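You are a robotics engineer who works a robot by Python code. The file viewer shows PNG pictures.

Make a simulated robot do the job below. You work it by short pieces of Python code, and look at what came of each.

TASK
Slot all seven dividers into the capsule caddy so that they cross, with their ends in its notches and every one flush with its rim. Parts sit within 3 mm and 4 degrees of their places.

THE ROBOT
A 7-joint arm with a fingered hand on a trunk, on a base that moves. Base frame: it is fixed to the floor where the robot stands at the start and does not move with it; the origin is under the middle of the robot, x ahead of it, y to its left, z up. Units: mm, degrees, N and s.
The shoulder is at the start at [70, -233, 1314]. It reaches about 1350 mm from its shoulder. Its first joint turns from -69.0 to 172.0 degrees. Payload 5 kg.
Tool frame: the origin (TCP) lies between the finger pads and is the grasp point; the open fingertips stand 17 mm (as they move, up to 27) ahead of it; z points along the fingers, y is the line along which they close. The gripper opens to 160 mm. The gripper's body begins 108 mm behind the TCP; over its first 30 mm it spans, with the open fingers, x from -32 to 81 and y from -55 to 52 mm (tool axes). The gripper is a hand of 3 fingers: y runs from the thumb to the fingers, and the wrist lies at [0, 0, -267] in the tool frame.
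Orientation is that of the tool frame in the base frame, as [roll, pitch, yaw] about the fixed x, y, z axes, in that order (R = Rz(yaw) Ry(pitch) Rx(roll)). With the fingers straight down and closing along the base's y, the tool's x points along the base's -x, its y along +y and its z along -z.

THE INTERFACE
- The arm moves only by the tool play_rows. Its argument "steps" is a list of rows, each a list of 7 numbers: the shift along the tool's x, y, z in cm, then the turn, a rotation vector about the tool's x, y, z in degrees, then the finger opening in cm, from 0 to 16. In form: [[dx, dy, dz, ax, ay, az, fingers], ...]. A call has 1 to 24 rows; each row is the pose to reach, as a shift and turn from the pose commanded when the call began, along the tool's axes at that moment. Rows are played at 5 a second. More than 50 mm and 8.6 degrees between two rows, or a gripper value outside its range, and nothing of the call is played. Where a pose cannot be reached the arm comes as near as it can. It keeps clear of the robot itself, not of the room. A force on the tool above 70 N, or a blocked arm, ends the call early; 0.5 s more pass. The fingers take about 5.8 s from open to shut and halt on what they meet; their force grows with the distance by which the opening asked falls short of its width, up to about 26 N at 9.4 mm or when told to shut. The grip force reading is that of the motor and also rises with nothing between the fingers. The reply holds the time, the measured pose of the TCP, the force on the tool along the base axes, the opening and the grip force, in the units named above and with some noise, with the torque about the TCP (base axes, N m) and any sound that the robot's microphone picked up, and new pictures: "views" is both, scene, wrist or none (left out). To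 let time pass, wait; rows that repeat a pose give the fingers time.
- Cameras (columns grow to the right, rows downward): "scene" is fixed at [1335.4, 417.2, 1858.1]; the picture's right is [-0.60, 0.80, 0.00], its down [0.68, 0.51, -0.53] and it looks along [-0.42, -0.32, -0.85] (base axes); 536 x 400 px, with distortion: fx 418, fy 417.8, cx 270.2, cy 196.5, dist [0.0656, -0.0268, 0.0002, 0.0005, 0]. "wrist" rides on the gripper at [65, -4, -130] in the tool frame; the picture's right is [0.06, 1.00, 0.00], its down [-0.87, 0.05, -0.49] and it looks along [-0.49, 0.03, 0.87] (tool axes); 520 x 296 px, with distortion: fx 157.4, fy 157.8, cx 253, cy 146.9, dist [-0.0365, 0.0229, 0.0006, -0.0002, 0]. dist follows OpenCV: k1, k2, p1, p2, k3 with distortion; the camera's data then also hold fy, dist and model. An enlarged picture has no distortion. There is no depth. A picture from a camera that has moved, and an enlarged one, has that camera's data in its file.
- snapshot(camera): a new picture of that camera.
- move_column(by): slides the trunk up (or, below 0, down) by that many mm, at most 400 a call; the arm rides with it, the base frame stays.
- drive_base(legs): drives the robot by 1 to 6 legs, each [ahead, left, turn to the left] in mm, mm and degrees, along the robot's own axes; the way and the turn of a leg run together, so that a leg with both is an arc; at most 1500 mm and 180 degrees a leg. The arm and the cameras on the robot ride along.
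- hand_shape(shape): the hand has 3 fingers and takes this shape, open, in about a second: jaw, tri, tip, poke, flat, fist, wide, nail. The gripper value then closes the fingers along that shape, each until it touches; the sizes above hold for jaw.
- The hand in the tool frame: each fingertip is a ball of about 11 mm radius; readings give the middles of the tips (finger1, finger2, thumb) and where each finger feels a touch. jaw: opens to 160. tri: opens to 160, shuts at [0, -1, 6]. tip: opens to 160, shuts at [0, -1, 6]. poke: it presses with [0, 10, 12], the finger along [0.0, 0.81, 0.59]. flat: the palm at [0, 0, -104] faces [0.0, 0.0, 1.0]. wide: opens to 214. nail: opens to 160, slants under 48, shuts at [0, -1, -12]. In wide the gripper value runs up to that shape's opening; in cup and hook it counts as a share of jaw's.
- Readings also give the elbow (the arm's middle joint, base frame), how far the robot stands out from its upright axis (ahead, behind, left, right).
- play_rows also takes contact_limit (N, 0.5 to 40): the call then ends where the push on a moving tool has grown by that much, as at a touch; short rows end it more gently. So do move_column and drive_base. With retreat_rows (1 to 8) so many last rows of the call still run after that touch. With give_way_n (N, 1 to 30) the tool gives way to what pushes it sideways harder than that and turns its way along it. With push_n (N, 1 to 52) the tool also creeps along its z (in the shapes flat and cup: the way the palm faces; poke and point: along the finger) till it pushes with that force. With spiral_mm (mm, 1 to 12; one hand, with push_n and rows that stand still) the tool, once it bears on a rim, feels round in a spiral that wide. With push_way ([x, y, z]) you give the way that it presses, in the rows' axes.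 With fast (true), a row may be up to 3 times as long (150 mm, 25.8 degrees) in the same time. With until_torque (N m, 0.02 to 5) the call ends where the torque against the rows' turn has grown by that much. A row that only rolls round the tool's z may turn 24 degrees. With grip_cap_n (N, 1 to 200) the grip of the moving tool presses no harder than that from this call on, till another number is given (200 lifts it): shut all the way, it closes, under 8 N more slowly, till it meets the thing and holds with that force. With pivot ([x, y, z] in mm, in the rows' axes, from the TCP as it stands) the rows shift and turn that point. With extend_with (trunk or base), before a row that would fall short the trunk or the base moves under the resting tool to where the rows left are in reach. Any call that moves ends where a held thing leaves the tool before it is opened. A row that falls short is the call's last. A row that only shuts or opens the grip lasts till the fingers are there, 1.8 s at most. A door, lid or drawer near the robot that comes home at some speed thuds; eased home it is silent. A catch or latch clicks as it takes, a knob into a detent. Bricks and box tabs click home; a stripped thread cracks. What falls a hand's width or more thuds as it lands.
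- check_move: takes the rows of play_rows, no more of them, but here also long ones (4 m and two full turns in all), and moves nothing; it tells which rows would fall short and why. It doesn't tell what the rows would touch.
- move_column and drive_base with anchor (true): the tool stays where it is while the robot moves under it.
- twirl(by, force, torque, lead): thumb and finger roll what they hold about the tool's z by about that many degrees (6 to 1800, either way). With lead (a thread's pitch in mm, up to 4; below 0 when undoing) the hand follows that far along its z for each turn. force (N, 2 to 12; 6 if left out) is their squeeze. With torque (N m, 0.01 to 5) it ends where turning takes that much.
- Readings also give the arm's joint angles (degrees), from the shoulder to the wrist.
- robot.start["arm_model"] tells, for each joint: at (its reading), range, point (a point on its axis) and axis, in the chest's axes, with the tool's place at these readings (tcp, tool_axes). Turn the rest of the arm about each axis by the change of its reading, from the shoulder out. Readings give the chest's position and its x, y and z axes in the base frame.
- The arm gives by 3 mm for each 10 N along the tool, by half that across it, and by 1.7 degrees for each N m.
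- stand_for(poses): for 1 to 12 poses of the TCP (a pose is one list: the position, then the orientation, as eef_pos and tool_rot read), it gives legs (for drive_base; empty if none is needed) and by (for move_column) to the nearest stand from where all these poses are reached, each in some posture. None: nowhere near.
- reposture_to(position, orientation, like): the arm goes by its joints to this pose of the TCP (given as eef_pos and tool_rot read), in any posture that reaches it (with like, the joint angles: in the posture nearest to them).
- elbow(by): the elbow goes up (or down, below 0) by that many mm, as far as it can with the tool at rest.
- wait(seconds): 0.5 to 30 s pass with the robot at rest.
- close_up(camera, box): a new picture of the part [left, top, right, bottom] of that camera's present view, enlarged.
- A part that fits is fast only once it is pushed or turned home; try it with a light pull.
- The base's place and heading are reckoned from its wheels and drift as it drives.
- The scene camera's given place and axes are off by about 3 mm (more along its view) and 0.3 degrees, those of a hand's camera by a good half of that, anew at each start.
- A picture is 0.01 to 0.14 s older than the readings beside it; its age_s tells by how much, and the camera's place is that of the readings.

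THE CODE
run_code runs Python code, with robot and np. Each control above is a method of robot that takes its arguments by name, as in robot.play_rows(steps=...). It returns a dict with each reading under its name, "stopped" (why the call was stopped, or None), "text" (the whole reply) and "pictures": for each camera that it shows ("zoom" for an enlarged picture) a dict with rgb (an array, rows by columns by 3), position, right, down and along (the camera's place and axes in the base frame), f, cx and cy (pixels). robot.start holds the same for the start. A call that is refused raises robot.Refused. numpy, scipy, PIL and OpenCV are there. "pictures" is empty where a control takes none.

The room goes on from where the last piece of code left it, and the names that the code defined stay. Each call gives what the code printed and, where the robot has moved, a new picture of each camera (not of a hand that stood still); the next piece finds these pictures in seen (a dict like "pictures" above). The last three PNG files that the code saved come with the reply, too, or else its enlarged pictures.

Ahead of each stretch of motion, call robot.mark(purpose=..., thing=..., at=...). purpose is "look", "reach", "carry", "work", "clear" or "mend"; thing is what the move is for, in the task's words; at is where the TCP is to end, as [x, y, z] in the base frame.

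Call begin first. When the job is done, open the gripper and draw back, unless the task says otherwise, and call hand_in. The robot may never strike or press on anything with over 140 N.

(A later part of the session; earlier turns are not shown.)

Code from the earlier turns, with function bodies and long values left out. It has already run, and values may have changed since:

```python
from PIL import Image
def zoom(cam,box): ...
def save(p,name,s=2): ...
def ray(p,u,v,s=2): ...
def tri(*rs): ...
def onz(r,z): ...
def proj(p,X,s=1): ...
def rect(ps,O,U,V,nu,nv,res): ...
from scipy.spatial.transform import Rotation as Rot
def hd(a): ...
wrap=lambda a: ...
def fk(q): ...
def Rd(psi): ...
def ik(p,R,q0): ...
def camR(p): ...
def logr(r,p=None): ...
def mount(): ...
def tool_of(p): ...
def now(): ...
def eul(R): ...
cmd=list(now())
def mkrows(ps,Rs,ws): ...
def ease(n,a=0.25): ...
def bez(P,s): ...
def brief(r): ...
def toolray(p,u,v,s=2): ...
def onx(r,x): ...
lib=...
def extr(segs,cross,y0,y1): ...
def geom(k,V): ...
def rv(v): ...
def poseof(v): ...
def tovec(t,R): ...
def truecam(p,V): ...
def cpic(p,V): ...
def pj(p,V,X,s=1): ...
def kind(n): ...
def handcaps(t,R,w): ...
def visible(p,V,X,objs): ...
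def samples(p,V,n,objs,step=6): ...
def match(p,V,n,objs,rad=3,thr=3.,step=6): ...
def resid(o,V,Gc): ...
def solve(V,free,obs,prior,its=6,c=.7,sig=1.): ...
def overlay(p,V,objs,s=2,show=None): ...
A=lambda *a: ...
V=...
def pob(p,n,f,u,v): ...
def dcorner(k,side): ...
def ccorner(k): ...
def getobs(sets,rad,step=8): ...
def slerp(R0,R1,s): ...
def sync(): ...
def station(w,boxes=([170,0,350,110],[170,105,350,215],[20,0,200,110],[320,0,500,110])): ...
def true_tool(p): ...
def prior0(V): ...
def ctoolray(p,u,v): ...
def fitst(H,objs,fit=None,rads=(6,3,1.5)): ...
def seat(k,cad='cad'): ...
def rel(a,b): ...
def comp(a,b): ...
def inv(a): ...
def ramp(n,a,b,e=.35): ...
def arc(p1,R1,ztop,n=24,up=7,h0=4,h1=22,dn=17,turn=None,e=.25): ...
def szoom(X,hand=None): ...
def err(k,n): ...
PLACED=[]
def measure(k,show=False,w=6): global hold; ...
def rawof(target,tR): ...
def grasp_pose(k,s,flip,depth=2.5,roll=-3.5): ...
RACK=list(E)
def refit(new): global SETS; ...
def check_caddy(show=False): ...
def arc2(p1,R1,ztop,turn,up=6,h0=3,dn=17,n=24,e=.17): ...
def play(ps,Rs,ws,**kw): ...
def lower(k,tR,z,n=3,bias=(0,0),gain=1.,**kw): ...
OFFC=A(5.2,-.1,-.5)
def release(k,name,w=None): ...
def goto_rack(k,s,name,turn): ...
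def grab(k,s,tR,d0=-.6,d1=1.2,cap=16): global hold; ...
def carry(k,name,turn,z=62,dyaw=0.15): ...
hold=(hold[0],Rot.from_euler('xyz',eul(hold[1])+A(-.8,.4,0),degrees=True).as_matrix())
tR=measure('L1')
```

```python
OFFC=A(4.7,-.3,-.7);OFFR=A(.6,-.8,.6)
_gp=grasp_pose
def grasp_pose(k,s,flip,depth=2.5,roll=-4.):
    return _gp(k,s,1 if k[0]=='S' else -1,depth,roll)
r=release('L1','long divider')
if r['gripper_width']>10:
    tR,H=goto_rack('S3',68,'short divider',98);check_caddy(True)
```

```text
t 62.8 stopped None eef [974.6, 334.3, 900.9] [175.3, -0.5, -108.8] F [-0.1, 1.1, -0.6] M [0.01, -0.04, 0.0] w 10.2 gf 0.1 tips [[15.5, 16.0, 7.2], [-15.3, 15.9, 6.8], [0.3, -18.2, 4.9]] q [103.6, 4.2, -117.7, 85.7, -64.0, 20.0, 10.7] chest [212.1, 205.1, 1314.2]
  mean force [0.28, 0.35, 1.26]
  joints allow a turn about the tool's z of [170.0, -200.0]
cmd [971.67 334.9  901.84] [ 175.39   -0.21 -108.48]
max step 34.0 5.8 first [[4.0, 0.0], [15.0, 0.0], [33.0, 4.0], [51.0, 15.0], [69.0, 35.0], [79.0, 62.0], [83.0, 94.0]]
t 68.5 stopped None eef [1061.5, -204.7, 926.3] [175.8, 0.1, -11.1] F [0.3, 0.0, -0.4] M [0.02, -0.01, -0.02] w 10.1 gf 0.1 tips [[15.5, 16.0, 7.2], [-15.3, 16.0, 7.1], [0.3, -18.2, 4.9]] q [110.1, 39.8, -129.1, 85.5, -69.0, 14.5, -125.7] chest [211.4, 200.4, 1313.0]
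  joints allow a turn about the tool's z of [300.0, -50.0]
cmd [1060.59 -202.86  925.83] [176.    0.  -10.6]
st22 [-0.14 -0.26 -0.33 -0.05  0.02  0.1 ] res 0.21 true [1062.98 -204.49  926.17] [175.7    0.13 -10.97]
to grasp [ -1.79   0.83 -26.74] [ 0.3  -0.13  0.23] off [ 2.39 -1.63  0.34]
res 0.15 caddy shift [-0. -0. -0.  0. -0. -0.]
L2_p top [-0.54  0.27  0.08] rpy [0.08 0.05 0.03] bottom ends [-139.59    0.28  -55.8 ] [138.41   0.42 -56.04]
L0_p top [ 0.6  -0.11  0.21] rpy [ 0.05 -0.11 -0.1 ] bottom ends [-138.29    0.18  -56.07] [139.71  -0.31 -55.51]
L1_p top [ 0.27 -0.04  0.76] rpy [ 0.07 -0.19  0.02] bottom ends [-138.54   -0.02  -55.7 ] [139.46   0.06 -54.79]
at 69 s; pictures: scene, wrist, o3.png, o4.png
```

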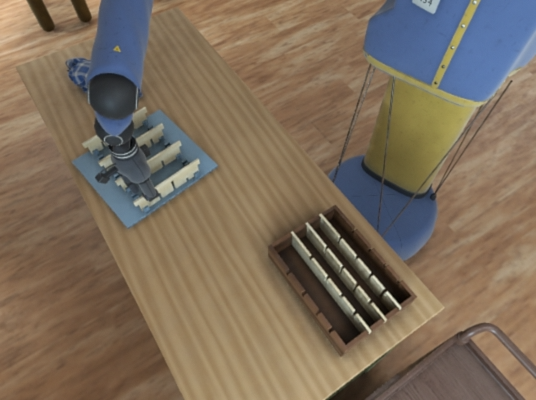

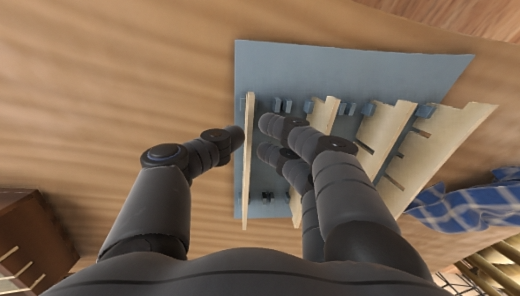

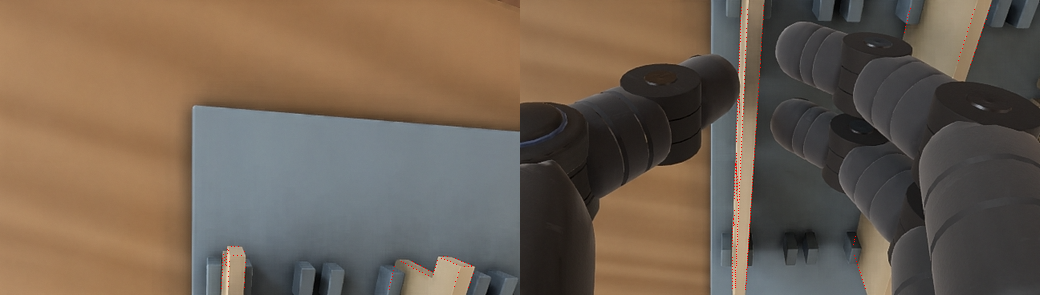

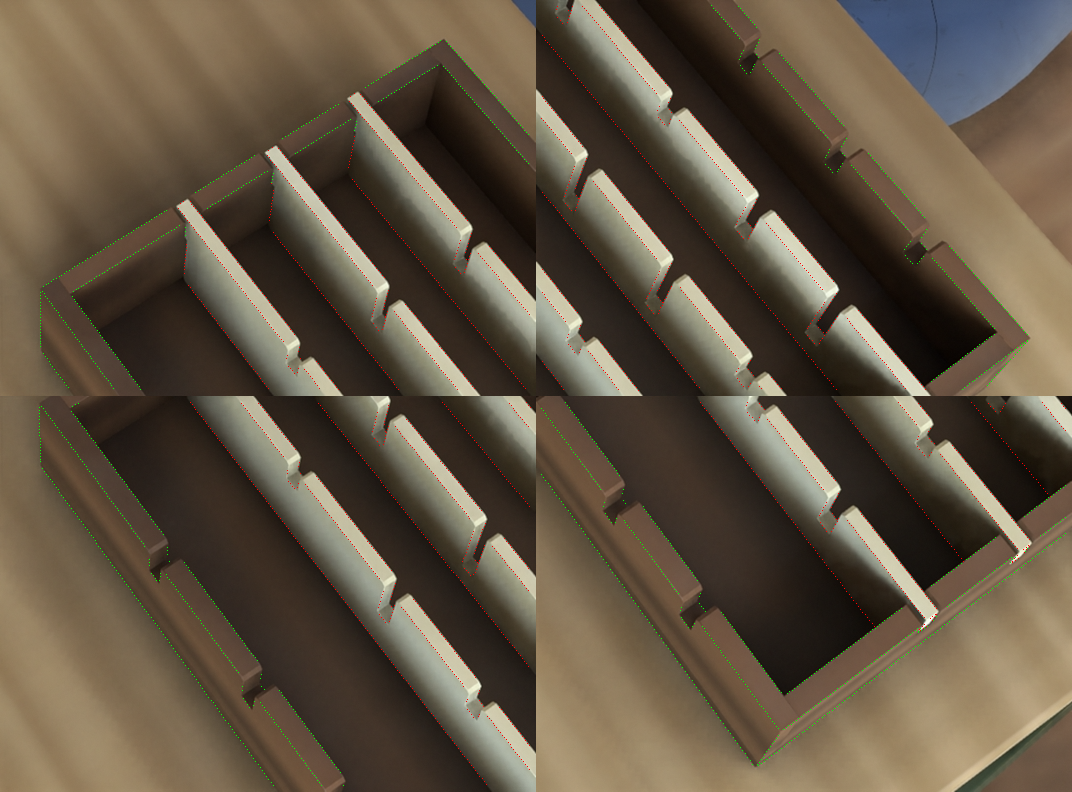

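```python
def flatten():
    for m in PLACED: V[m][2]=V['cad'][2];V[m][4]=0
flatten()
_st=station
def station(w,boxes=([170,50,350,160],[170,130,350,240],[20,60,200,170],[300,60,480,170])): return _st(w,boxes)
tR=grab('S3',68,tR,d0=3.,d1=3.,cap=22)
```

```text
t 70.3 stopped None eef [1059.5, -202.3, 898.1] [175.9, 0.0, -10.8] F [0.1, 0.4, -0.1] M [-0.01, 0.03, -0.02] w 10.1 gf 0.0 tips [[15.5, 16.0, 7.2], [-15.3, 16.0, 7.1], [0.3, -18.2, 4.9]] q [108.1, 39.9, -129.0, 85.5, -67.4, 13.1, -125.6] chest [211.4, 200.3, 1313.0]
  joints allow a turn about the tool's z of [300.0, -50.0]
cmd [1058.8  -202.03  898.58] [176.15  -0.07 -10.48]
st23 [-0.07 -0.15  0.13 -0.01  0.05  0.05] res 0.18 true [1060.77 -203.15  898.62] [175.85   0.07 -10.66]
left [ 0.42 -0.51  0.31]
t 71.5 stopped None eef [1059.4, -202.2, 897.8] [175.8, 0.0, -10.8] F [-0.5, -1.3, 0.3] M [-0.04, -0.02, -0.01] w 0.7 gf 22.0 tips [[14.6, 9.9, 6.4], [-15.0, 10.8, 5.4], [0.4, -12.5, 4.4]] q [108.1, 39.9, -129.0, 85.5, -67.4, 13.1, -125.5] chest [211.4, 200.3, 1313.0]
  mean force [0.2, -0.2, 0.24]
  touch [[15.2, 1.3, 6.2], [-15.3, 2.6, 5.9], [0.2, -3.6, 4.5]]
  joints allow a turn about the tool's z of [300.0, -50.0]
cmd [1058.8  -202.03  898.58] [176.15  -0.07 -10.48]
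st24 [-0.09 -0.07  0.26  0.02  0.04  0.04] res 0.14 true [1060.72 -202.87  898.41] [175.84   0.03 -10.69]
hold [-67.39   1.27  -3.41] [-175.91    0.03    0.06] off [ 1.92 -0.84 -0.17]
at 72 s; pictures: scene, wrist, o3.png
```

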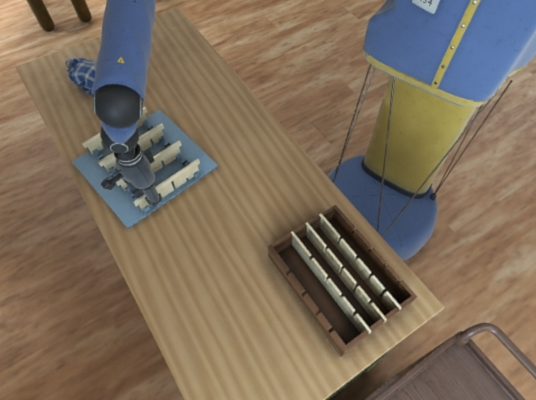

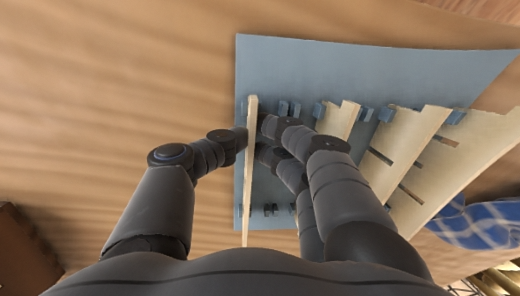

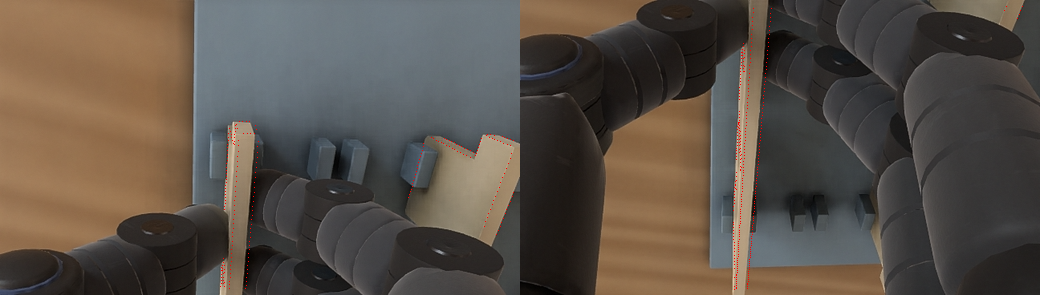

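```python
def inhand(k,show=True):
    global hold
    n=k+'_h';H=station(6);st=H[0]['st'];fixed=[m for m in RACK if m!=k];ob=fixed+[n]
    tR=fitst(H,fixed) if fixed else true_tool(H[0])
    V[n]=tovec(*comp(tR,hold));v0=V[n].copy();dt,dR=poseof(V[n])
    Ss=[szoom(dt+dR@A(0,0,-28),(*tR,6))]
    for rad in(12,6,3,1.5):
        o=getobs([(p,[n],ob) for p in H+Ss],rad,4)
        e,S=solve(V,[n],o,lambda V:(V[n]-v0)/A(3,3,3,2,2,2),c=rad/3)
    hold=rel(tR,poseof(V[n]));print('res',round(e,2),'sd',S[n],'moved',V[n]-v0,'hold',hold[0],eul(hold[1]))
    if show:
        Image.fromarray(overlay(Ss[0],V,ob)).save('o1.png');Image.fromarray(np.vstack([overlay(H[0],V,ob),overlay(H[1],V,ob)])).save('o3.png')
inhand('S3')
```

```text
st25 [-0.09 -0.07  0.26  0.02  0.04  0.04] res 0.14 true [1060.72 -202.87  898.41] [175.84   0.03 -10.69]
res 0.23 sd [0.08 0.04 0.09 0.07 0.08 0.03] moved [ 0.32  1.2   0.59 -0.8  -0.12  0.  ] hold [-67.3    0.08  -4.09] [-176.71    0.14    0.07]
at 72 s; pictures: o1.png, o3.png
```

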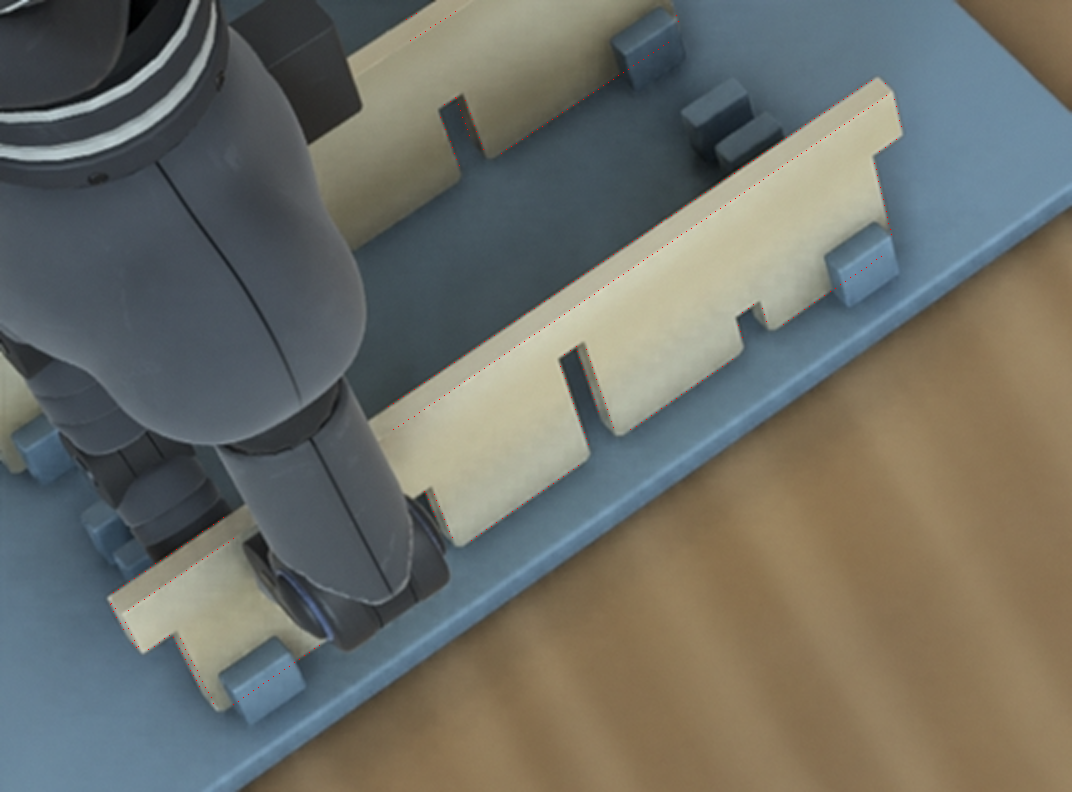

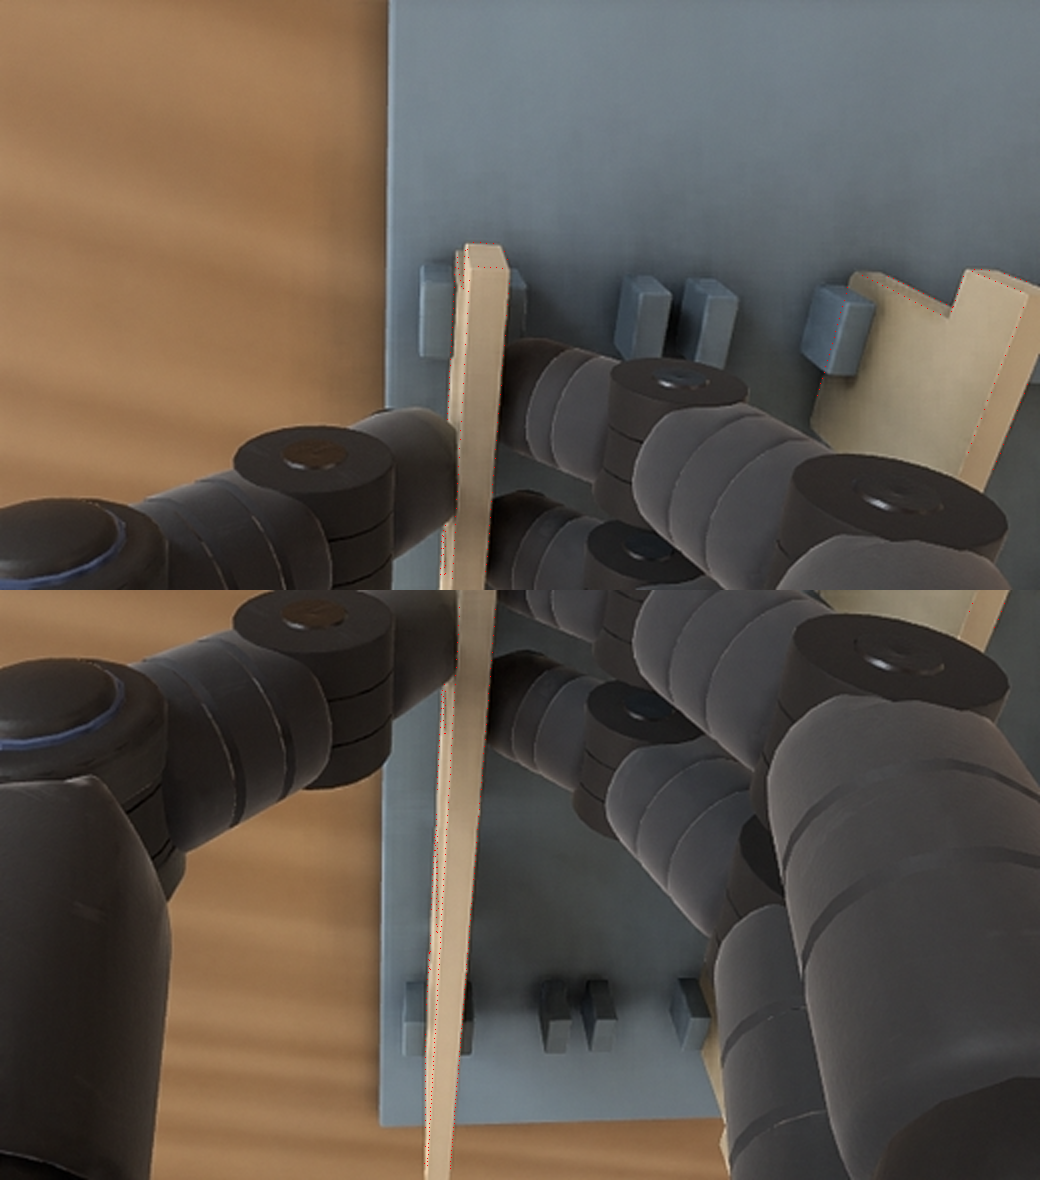

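```python
CB=([170,50,350,160],[170,135,350,245],[30,60,210,170],[300,60,480,170])
OFFC=A(5.2,-.3,-.7)
r=carry('S3','short divider',-8,z=65);tR=measure('S3',True)
```

```text
max step 36.8 0.5 first [[6.0, 0.0], [25.0, 0.0], [52.0, 0.0], [79.0, 5.0], [98.0, 21.0], [104.0, 48.0], [104.0, 83.0]]
t 77.4 stopped None eef [1027.8, 394.8, 964.2] [176.6, 0.3, -19.0] F [0.2, -0.2, 0.5] M [-0.01, -0.05, 0.0] w 1.4 gf 22.0 tips [[14.6, 9.9, 6.4], [-15.0, 10.8, 5.4], [0.4, -12.5, 4.4]] q [107.6, -5.7, -118.9, 72.7, -69.2, 26.0, -83.0] chest [212.8, 208.5, 1312.4]
  touch [[14.9, 2.6, 6.8], [-15.2, 2.5, 6.4], [0.5, -4.0, 5.2]]
  joints allow a turn about the tool's z of [260.0, -110.0]
cmd [1025.39  394.82  965.43] [176.71   0.15 -18.78]
st26 [ 0.43  0.6  -0.37 -0.02 -0.03 -0.08] res 0.15 true [1029.4   395.06  964.27] [176.62   0.17 -19.  ]
res 0.16 sd [0.42 0.12 1.18 0.12 0.6  0.05] hold [-68.16   0.38  -2.55] [-175.64   -0.04   -0.11] off [ 4.02  0.27 -1.22]
S3_h top [-2.16 -0.14 63.02] rpy [0.95 0.23 0.09] bottom ends [-99.38   0.63   7.42] [94.61  0.95  6.64]
at 77 s; pictures: scene, wrist, o3.png, o1.png, o2.png
```

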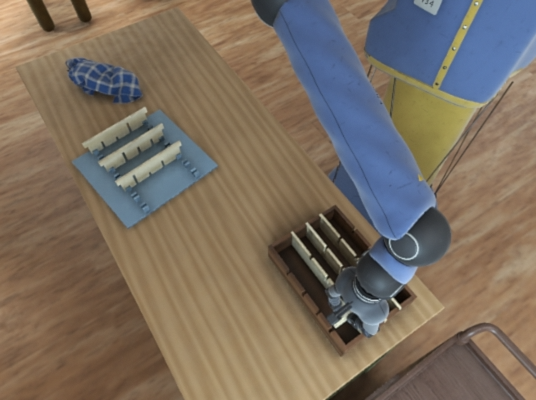

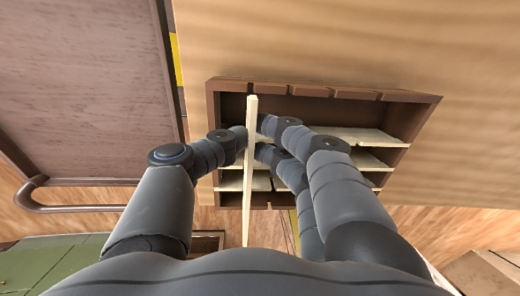

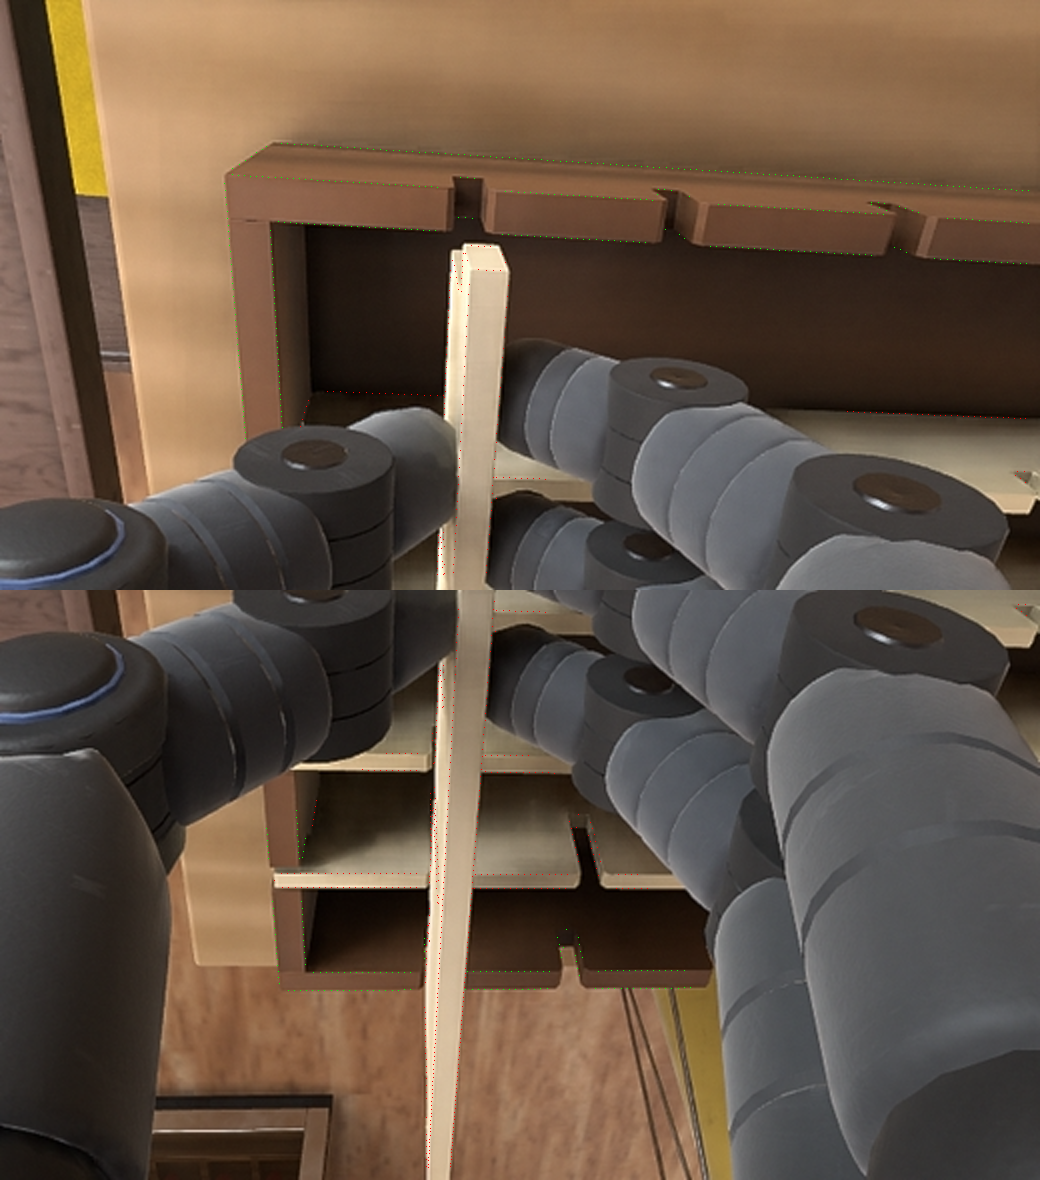

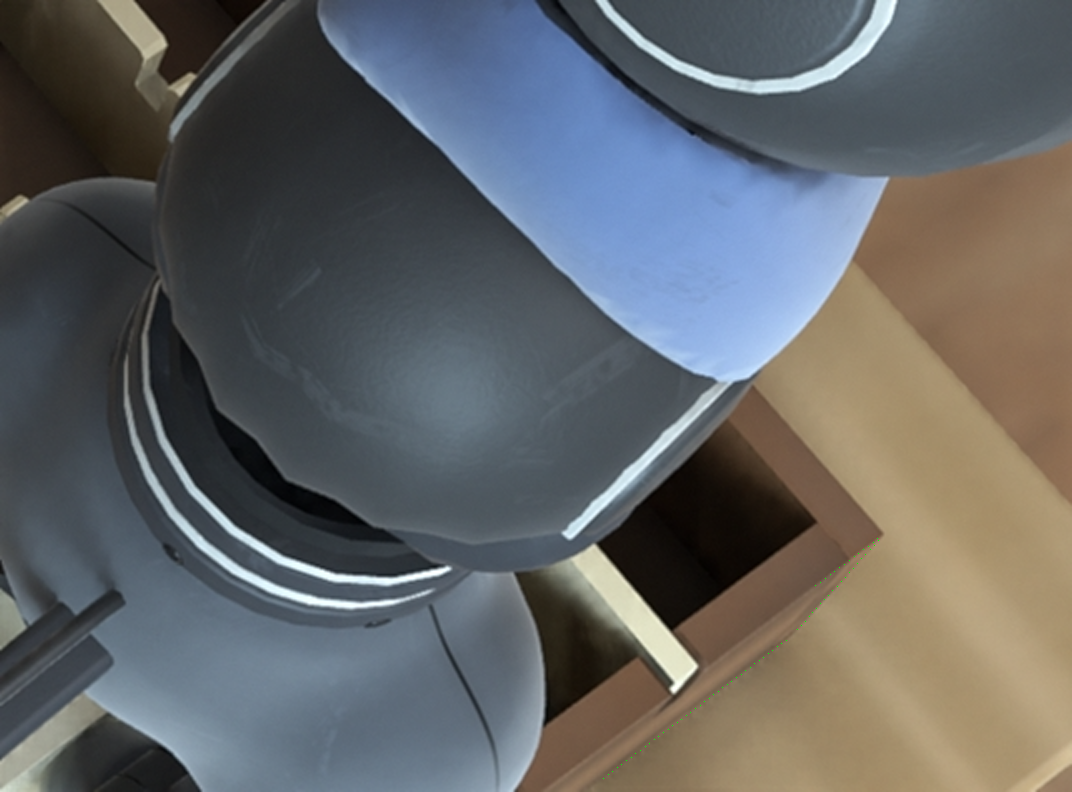

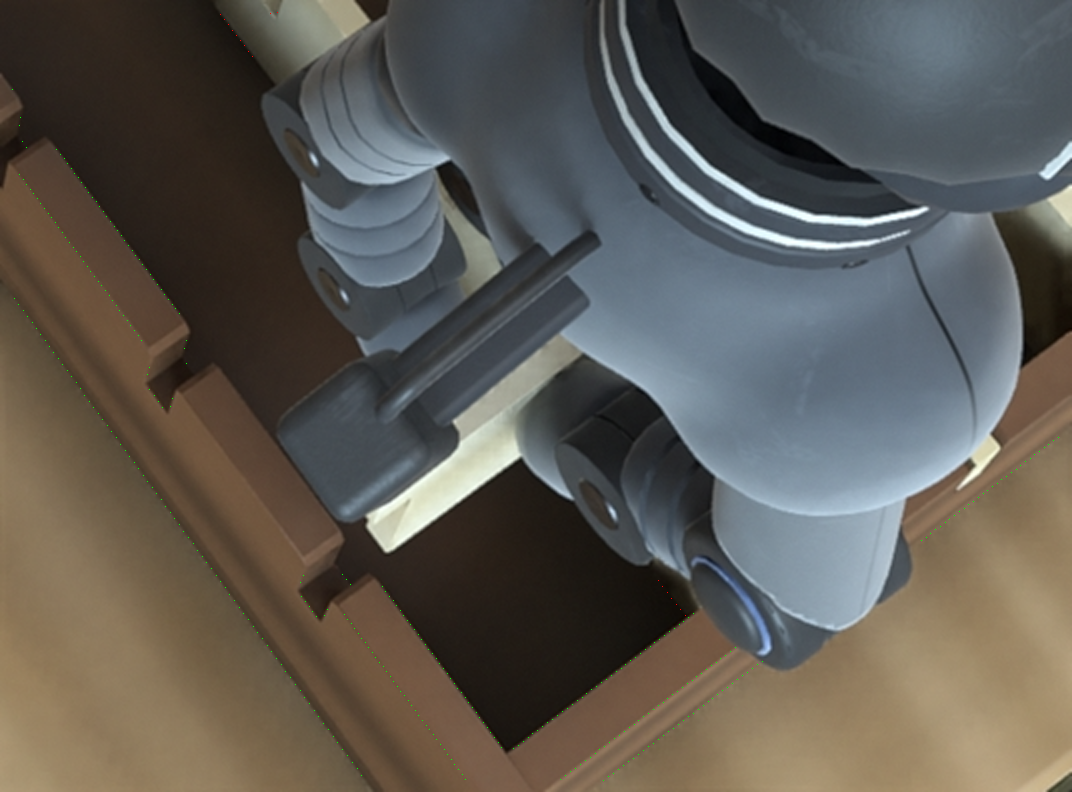

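```python
hold0=(A(-67.3,.08,-4.09),Rot.from_euler('xyz',[-176.71,.14,.07],degrees=True).as_matrix())
CB=([170,50,350,160],[170,135,350,245],[30,60,210,170],[300,60,480,170],[207,72,294,121],[202,203,289,252])
def measureS(k,show=False,w=6,ps=.35):
    global hold
    n=k+'_h';H=station(w,CB);st=H[0]['st'];fixed=['cad']+PLACED;ob=fixed+[n]
    del H[4]['hand']
    hand=(*tool_of(H[0]),w);c0=V['cad'].copy();rels={m:rel(poseof(c0),poseof(V[m])) for m in PLACED};ct,cR=poseof(c0)
    Sc=[szoom(ct+cR@A(x,y,0),hand) for x,y in((80,-120),(90,130),(-80,130))]
    for rad in(4,2,1.5):
        solve(V,['cad'],getobs([(p,['cad'],fixed) for p in Sc],rad,5),lambda V:(V['cad']-c0)/A(2,2,.001,.001,.001,.5),c=.5)
    if abs(V['cad']-c0).max()<.2: V['cad']=c0
    else:
        print('caddy moved',V['cad']-c0)
        for m in PLACED: V[m]=tovec(*comp(poseof(V['cad']),rels[m]))
    V[n]=tovec(*comp(tool_of(H[0]),hold))
    tR=fitst(H[:4],ob,fixed,rads=(10,6,3,1.5));V[n]=tovec(*comp(tR,hold));v0=V[n].copy();dt,dR=poseof(v0)
    Ss=[szoom(dt+dR@A(x,0,-35),(*tR,w)) for x in(-65,65)]
    piv=hold0[1].T@(A(0,0,5.7)-hold0[0])
    def pr(V):
        h=rel(true_tool(H[0]),poseof(V[n]))
        return np.r_[V[st]/A(.9,.9,.9,.06,.06,.06),(V[n]-v0)[3:]/2,(h[0]+h[1]@piv-A(0,0,5.7))/A(ps,1,ps)]
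    for rad in(6,3,2):
        o=getobs([(p,ob,ob) for p in H[:4]]+[(p,[n],ob) for p in Ss+H[4:]],rad,4)
        e,S=solve(V,[st,n],o,pr,c=.6)
    tR=true_tool(H[0]);hold=rel(tR,poseof(V[n]));print('res',round(e,2),'sd',S[n],'hold',hold[0],eul(hold[1]),'pivot',hold[0]+hold[1]@piv,'off',tR[0]-cmd[0]);err(k,n)
    if show: Image.fromarray(np.vstack([overlay(H[4],V,ob),overlay(H[5],V,ob)])).save('o3.png')
    Image.fromarray(np.hstack([overlay(p,V,ob,1) for p in Ss])).save('o1.png')
    return tR
hold=hold0;tR=measureS('S3',True)
```

```text
st27 [ 0.44  0.6  -0.36 -0.02 -0.03 -0.08] res 0.15 true [1029.4   395.06  964.27] [176.62   0.16 -19.  ]
res 0.2 sd [0.09 0.07 0.3  0.05 0.14 0.02] hold [-67.76   0.47  -3.36] [-175.81    0.66   -0.14] pivot [-0.37 -0.02  5.82] off [ 4.04  0.27 -1.21]
S3_h top [-1.74 -0.17 63.82] rpy [ 0.78 -0.46  0.16] bottom ends [-98.28   0.32   7.04] [95.71  0.87  8.62]
at 77 s; pictures: o3.png, o1.png
```

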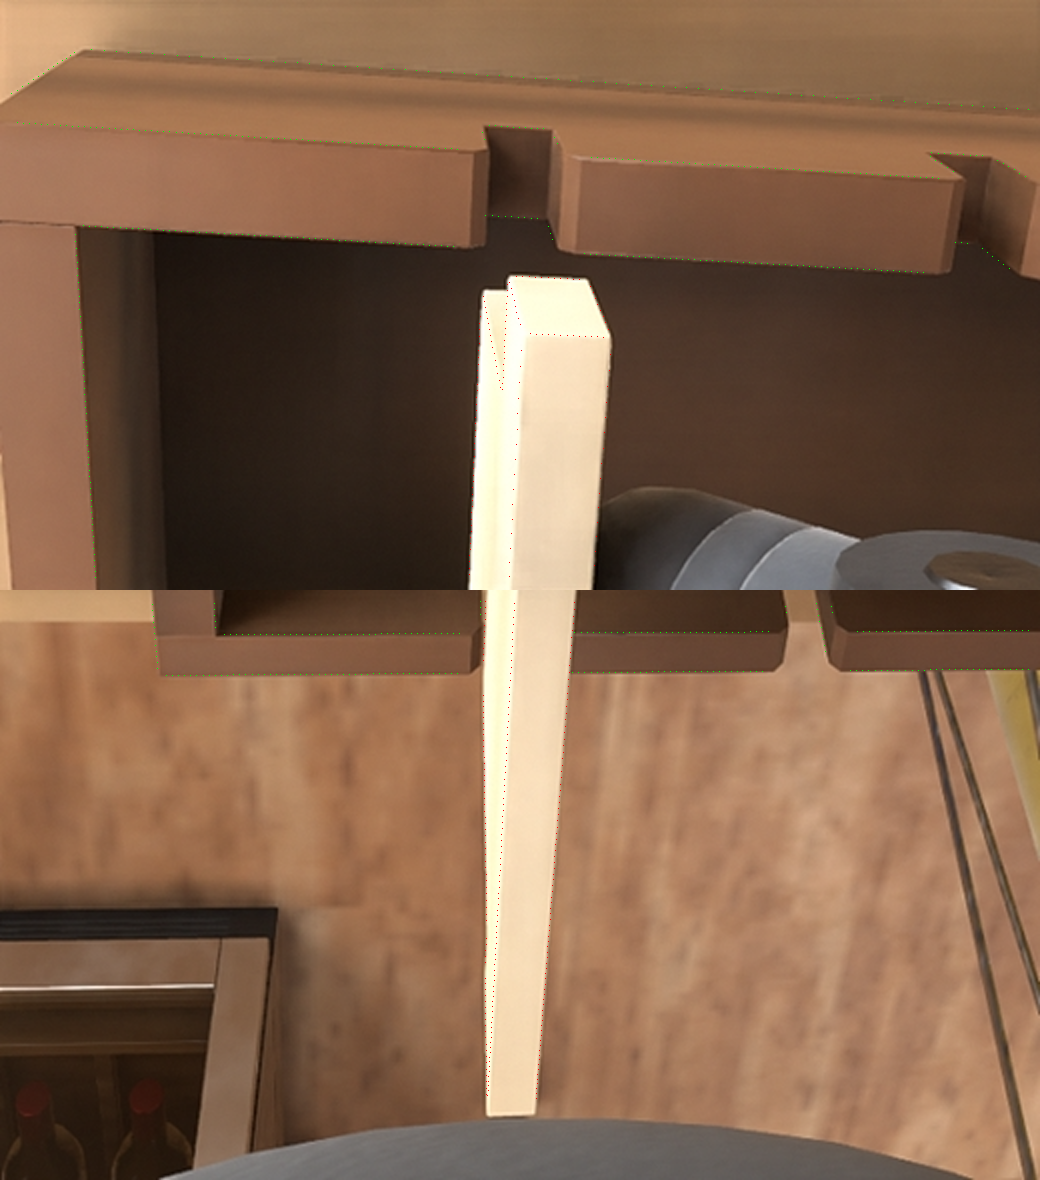

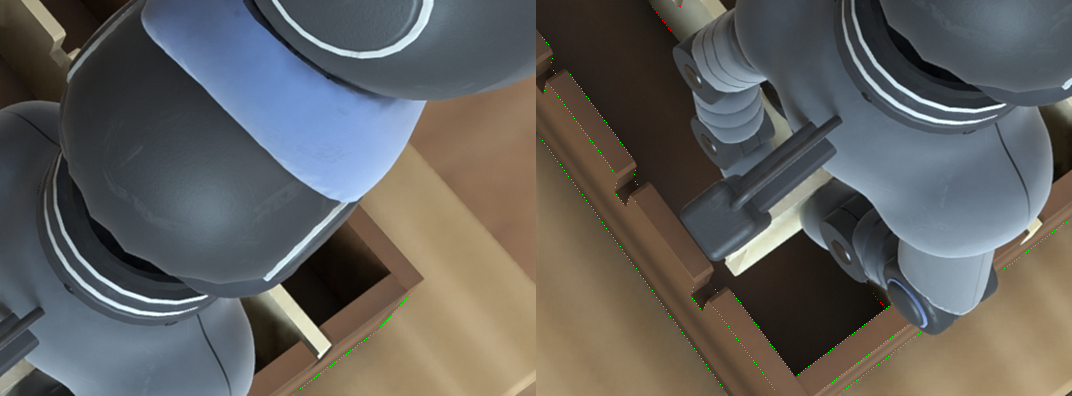

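```python
lib=lib.replace('Xc[:,1]/Xc[:,2]<0.63','Xc[:,1]/Xc[:,2]<0.645');exec(lib)
tR=measureS('S3')
r=lower('S3',tR,46,n=6,gain=.8,contact_limit=4)
tR=measureS('S3',True)
```

```text
st28 [ 0.43  0.59 -0.36 -0.02 -0.03 -0.08] res 0.16 true [1029.4   395.05  964.28] [176.62   0.16 -19.  ]
res 0.2 sd [0.09 0.07 0.22 0.05 0.1  0.02] hold [-67.7    0.45  -3.73] [-175.85    0.43   -0.15] pivot [-0.35 -0.03  5.72] off [ 4.03  0.26 -1.2 ]
S3_h top [-1.68 -0.14 64.2 ] rpy [ 0.75 -0.24  0.15] bottom ends [-98.45   0.33   7.8 ] [95.55  0.85  8.61]
t 79.1 stopped None eef [1030.7, 392.7, 945.1] [176.1, 0.5, -19.1] F [-0.3, 0.5, -0.1] M [0.0, 0.04, -0.01] w 1.4 gf 22.0 tips [[14.6, 9.9, 6.4], [-15.0, 10.8, 5.4], [0.4, -12.5, 4.4]] q [106.3, -6.1, -119.7, 71.6, -68.8, 25.8, -83.5] chest [212.7, 208.5, 1312.4]
  touch [[15.7, 1.5, 6.3], [-15.0, 2.3, 3.7], [0.0, -3.8, 5.0]]
  joints allow a turn about the tool's z of [260.0, -110.0]
cmd [1026.96  394.23  947.  ] [176.11   0.34 -18.91]
st29 [ 0.99 -0.39 -0.16  0.02 -0.06  0.15] res 0.14 true [1031.9   393.18  945.97] [176.22   0.52 -19.  ]
res 0.2 sd [0.08 0.06 0.21 0.05 0.09 0.02] hold [-67.71   0.35  -3.85] [-175.84    0.24   -0.04] pivot [-0.4  -0.02  5.82] off [ 4.96 -1.07 -1.01]
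S3_h top [ 1.31 -1.   46.49] rpy [0.38 0.29 0.04] bottom ends [-95.97  -0.7   -9.01] [ 98.02  -0.56 -10.  ]
at 79 s; pictures: scene, wrist, o3.png, o1.png
```

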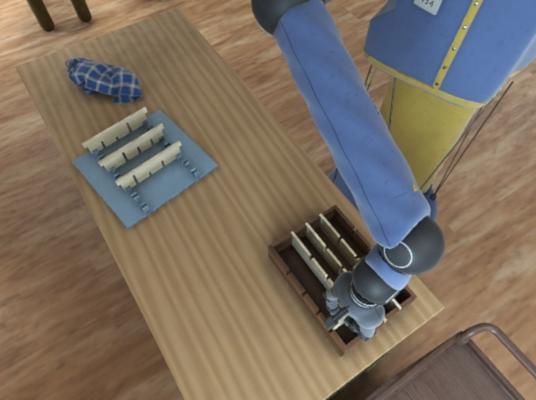

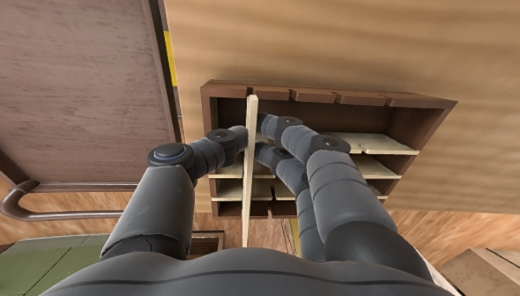

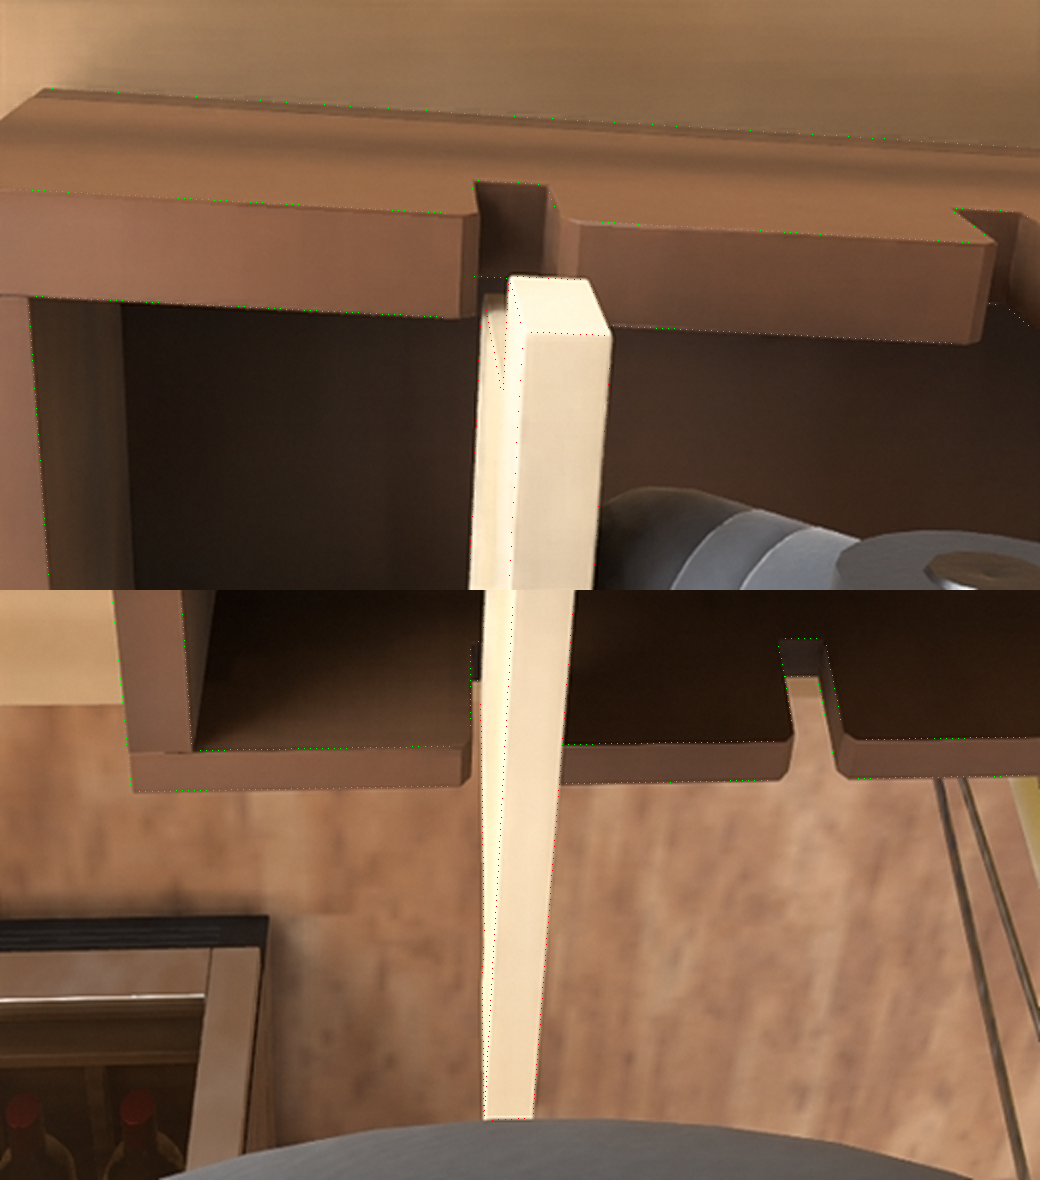

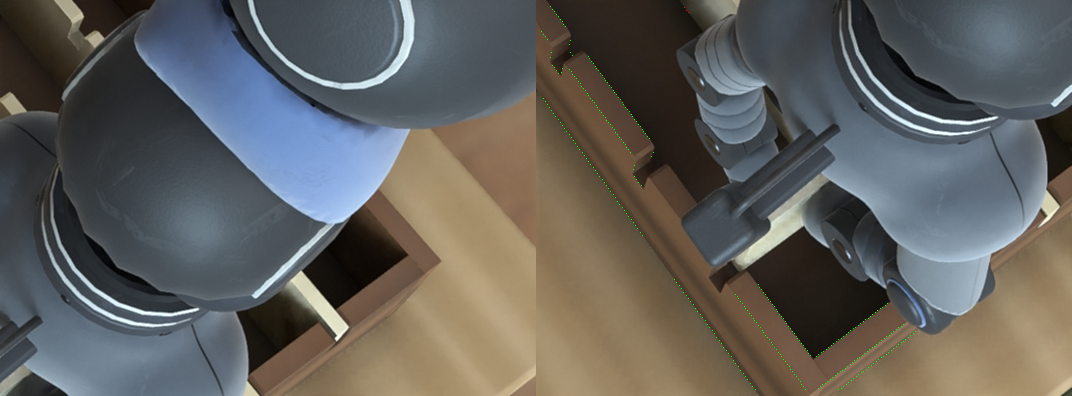

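```python
r=lower('S3',tR,24,n=7,gain=.5,bias=(.2,-.1),contact_limit=4)
tR=measureS('S3',True)
```

```text
t 80.6 stopped stopped in row 5: the force on the tool changed by as much as was asked; the commanded pose now lies on the row's line, as far along as the tool got eef [1029.1, 392.4, 935.7] [175.7, 0.1, -18.9] F [-0.9, 0.0, -0.1] M [-0.02, 0.01, 0.01] w 1.8 gf 22.1 tips [[14.6, 9.9, 6.4], [-15.0, 10.8, 5.4], [0.4, -12.5, 4.4]] q [105.7, -6.5, -120.1, 71.4, -68.6, 25.1, -83.4] chest [212.6, 208.6, 1312.4]
  touch [[15.2, 2.0, 5.4], [-14.8, 3.0, 5.4], [-0.5, -4.5, 5.5]]
  joints allow a turn about the tool's z of [260.0, -110.0]
  stopped in row 5 the force on the tool changed by as much as was asked; the commanded pose now lies on the row's line, as far along as the tool got
cmd [1026.2   395.41  936.42] [175.92   0.19 -18.93]
st30 [ 0.99  0.71  0.6   0.05 -0.07 -0.  ] res 0.16 true [1031.45  394.16  936.13] [175.91   0.2  -18.97]
res 0.2 sd [0.09 0.05 0.21 0.05 0.1  0.02] hold [-67.86   0.97  -3.72] [-175.71    0.52   -0.47] pivot [-0.5   0.09  5.62] off [ 5.27 -1.24 -0.28]
S3_h top [ 0.39 -0.85 36.18] rpy [ 0.2  -0.28  0.51] bottom ends [-96.34  -1.52 -20.29] [ 97.65   0.22 -19.34]
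at 81 s; pictures: scene, wrist, o3.png, o1.png
```

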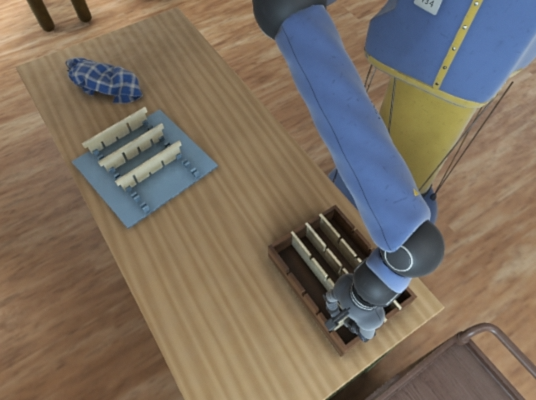

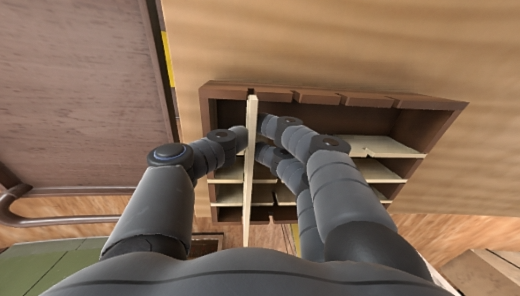

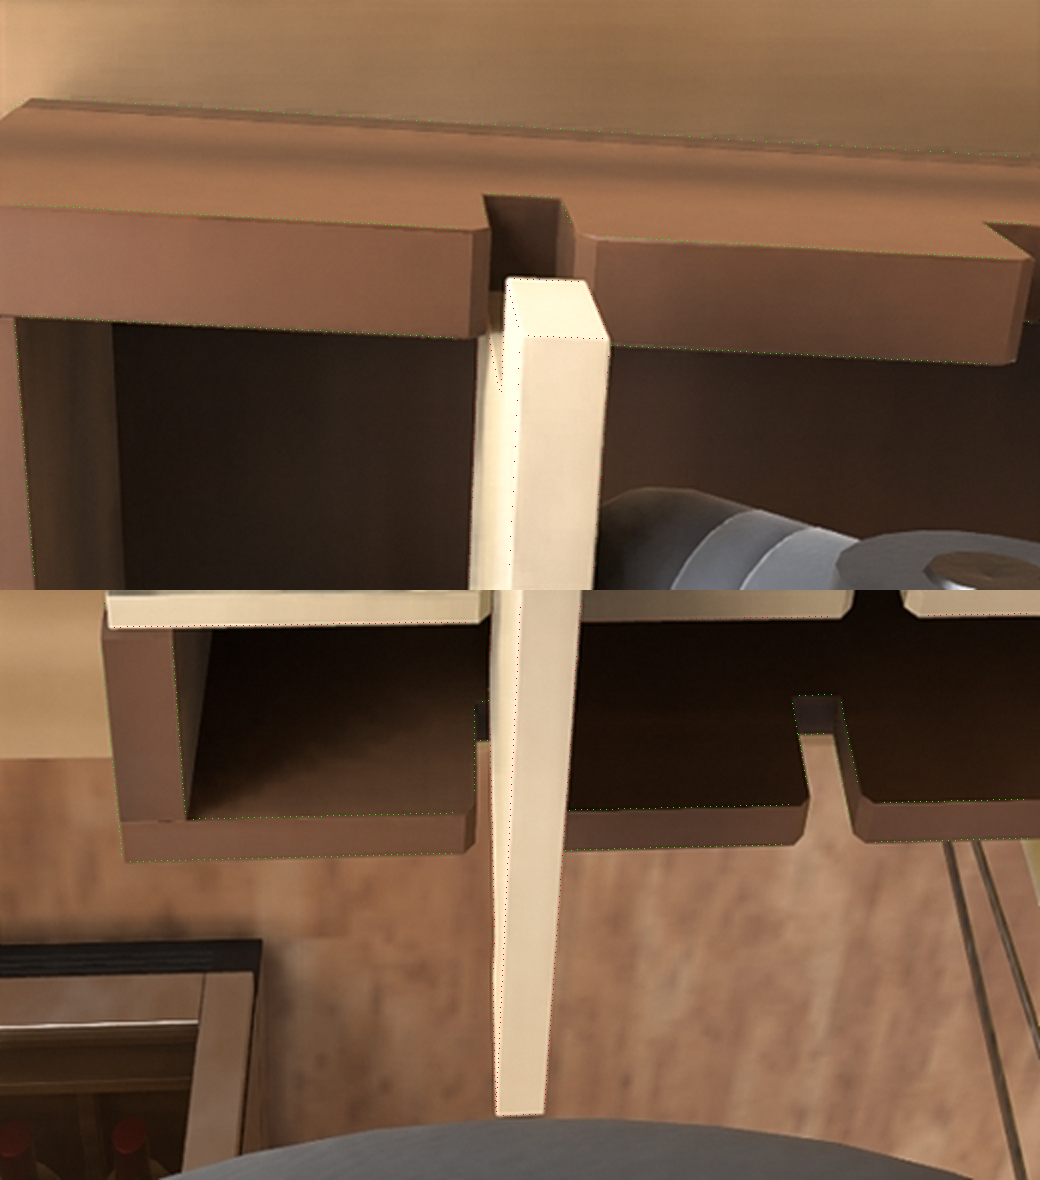

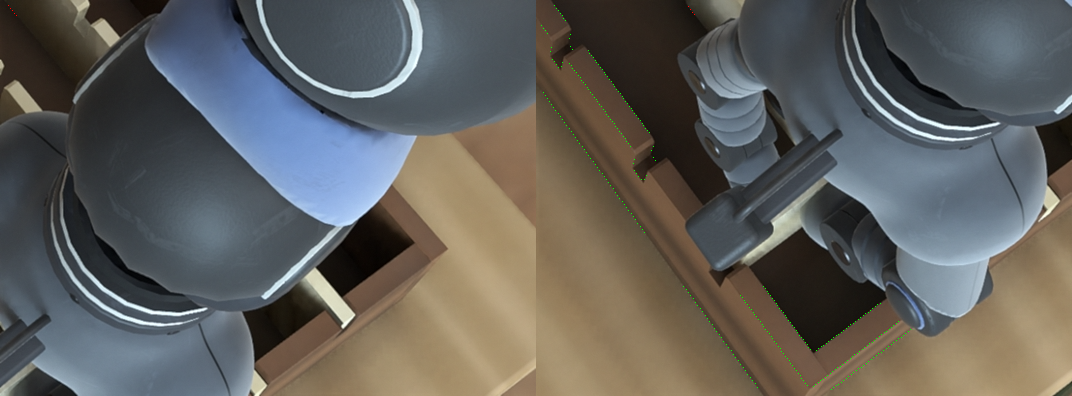

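```python
r=lower('S3',tR,20,n=5,gain=.9,contact_limit=6)
tR=measureS('S3',True)
```

```text
t 81.8 stopped stopped in row 3: the force on the tool changed by as much as was asked; the commanded pose now lies on the row's line, as far along as the tool got eef [1028.5, 393.4, 934.4] [175.9, 0.5, -19.5] F [-0.4, 0.6, -0.8] M [-0.02, 0.05, 0.0] w 1.9 gf 22.7 tips [[14.6, 9.9, 6.4], [-15.8, 10.7, 6.7], [0.4, -12.5, 4.4]] q [105.5, -6.5, -119.9, 71.3, -68.7, 25.1, -83.0] chest [213.0, 208.6, 1312.3]
  touch [[15.5, 1.8, 6.1], [-15.1, 3.4, 4.9], [-0.3, -2.8, 4.6]]
  joints allow a turn about the tool's z of [260.0, -110.0]
  stopped in row 3 the force on the tool changed by as much as was asked; the commanded pose now lies on the row's line, as far along as the tool got
cmd [1026.06  395.6   935.04] [175.83   0.32 -19.16]
st31 [ 1.61  0.27 -0.01 -0.08 -0.04  0.06] res 0.15 true [1031.09  394.67  934.37] [175.95   0.34 -19.46]
res 0.2 sd [0.08 0.05 0.21 0.05 0.1  0.02] hold [-67.98   1.12  -3.37] [-175.87    0.76   -0.45] pivot [-0.58  0.28  5.68] off [ 5.05 -0.93 -0.67]
S3_h top [-0.23 -0.09 34.24] rpy [ 0.08 -0.39  0.03] bottom ends [-96.85  -0.06 -22.41] [ 97.14   0.04 -21.1 ]
at 82 s; pictures: scene, wrist, o3.png, o1.png
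```

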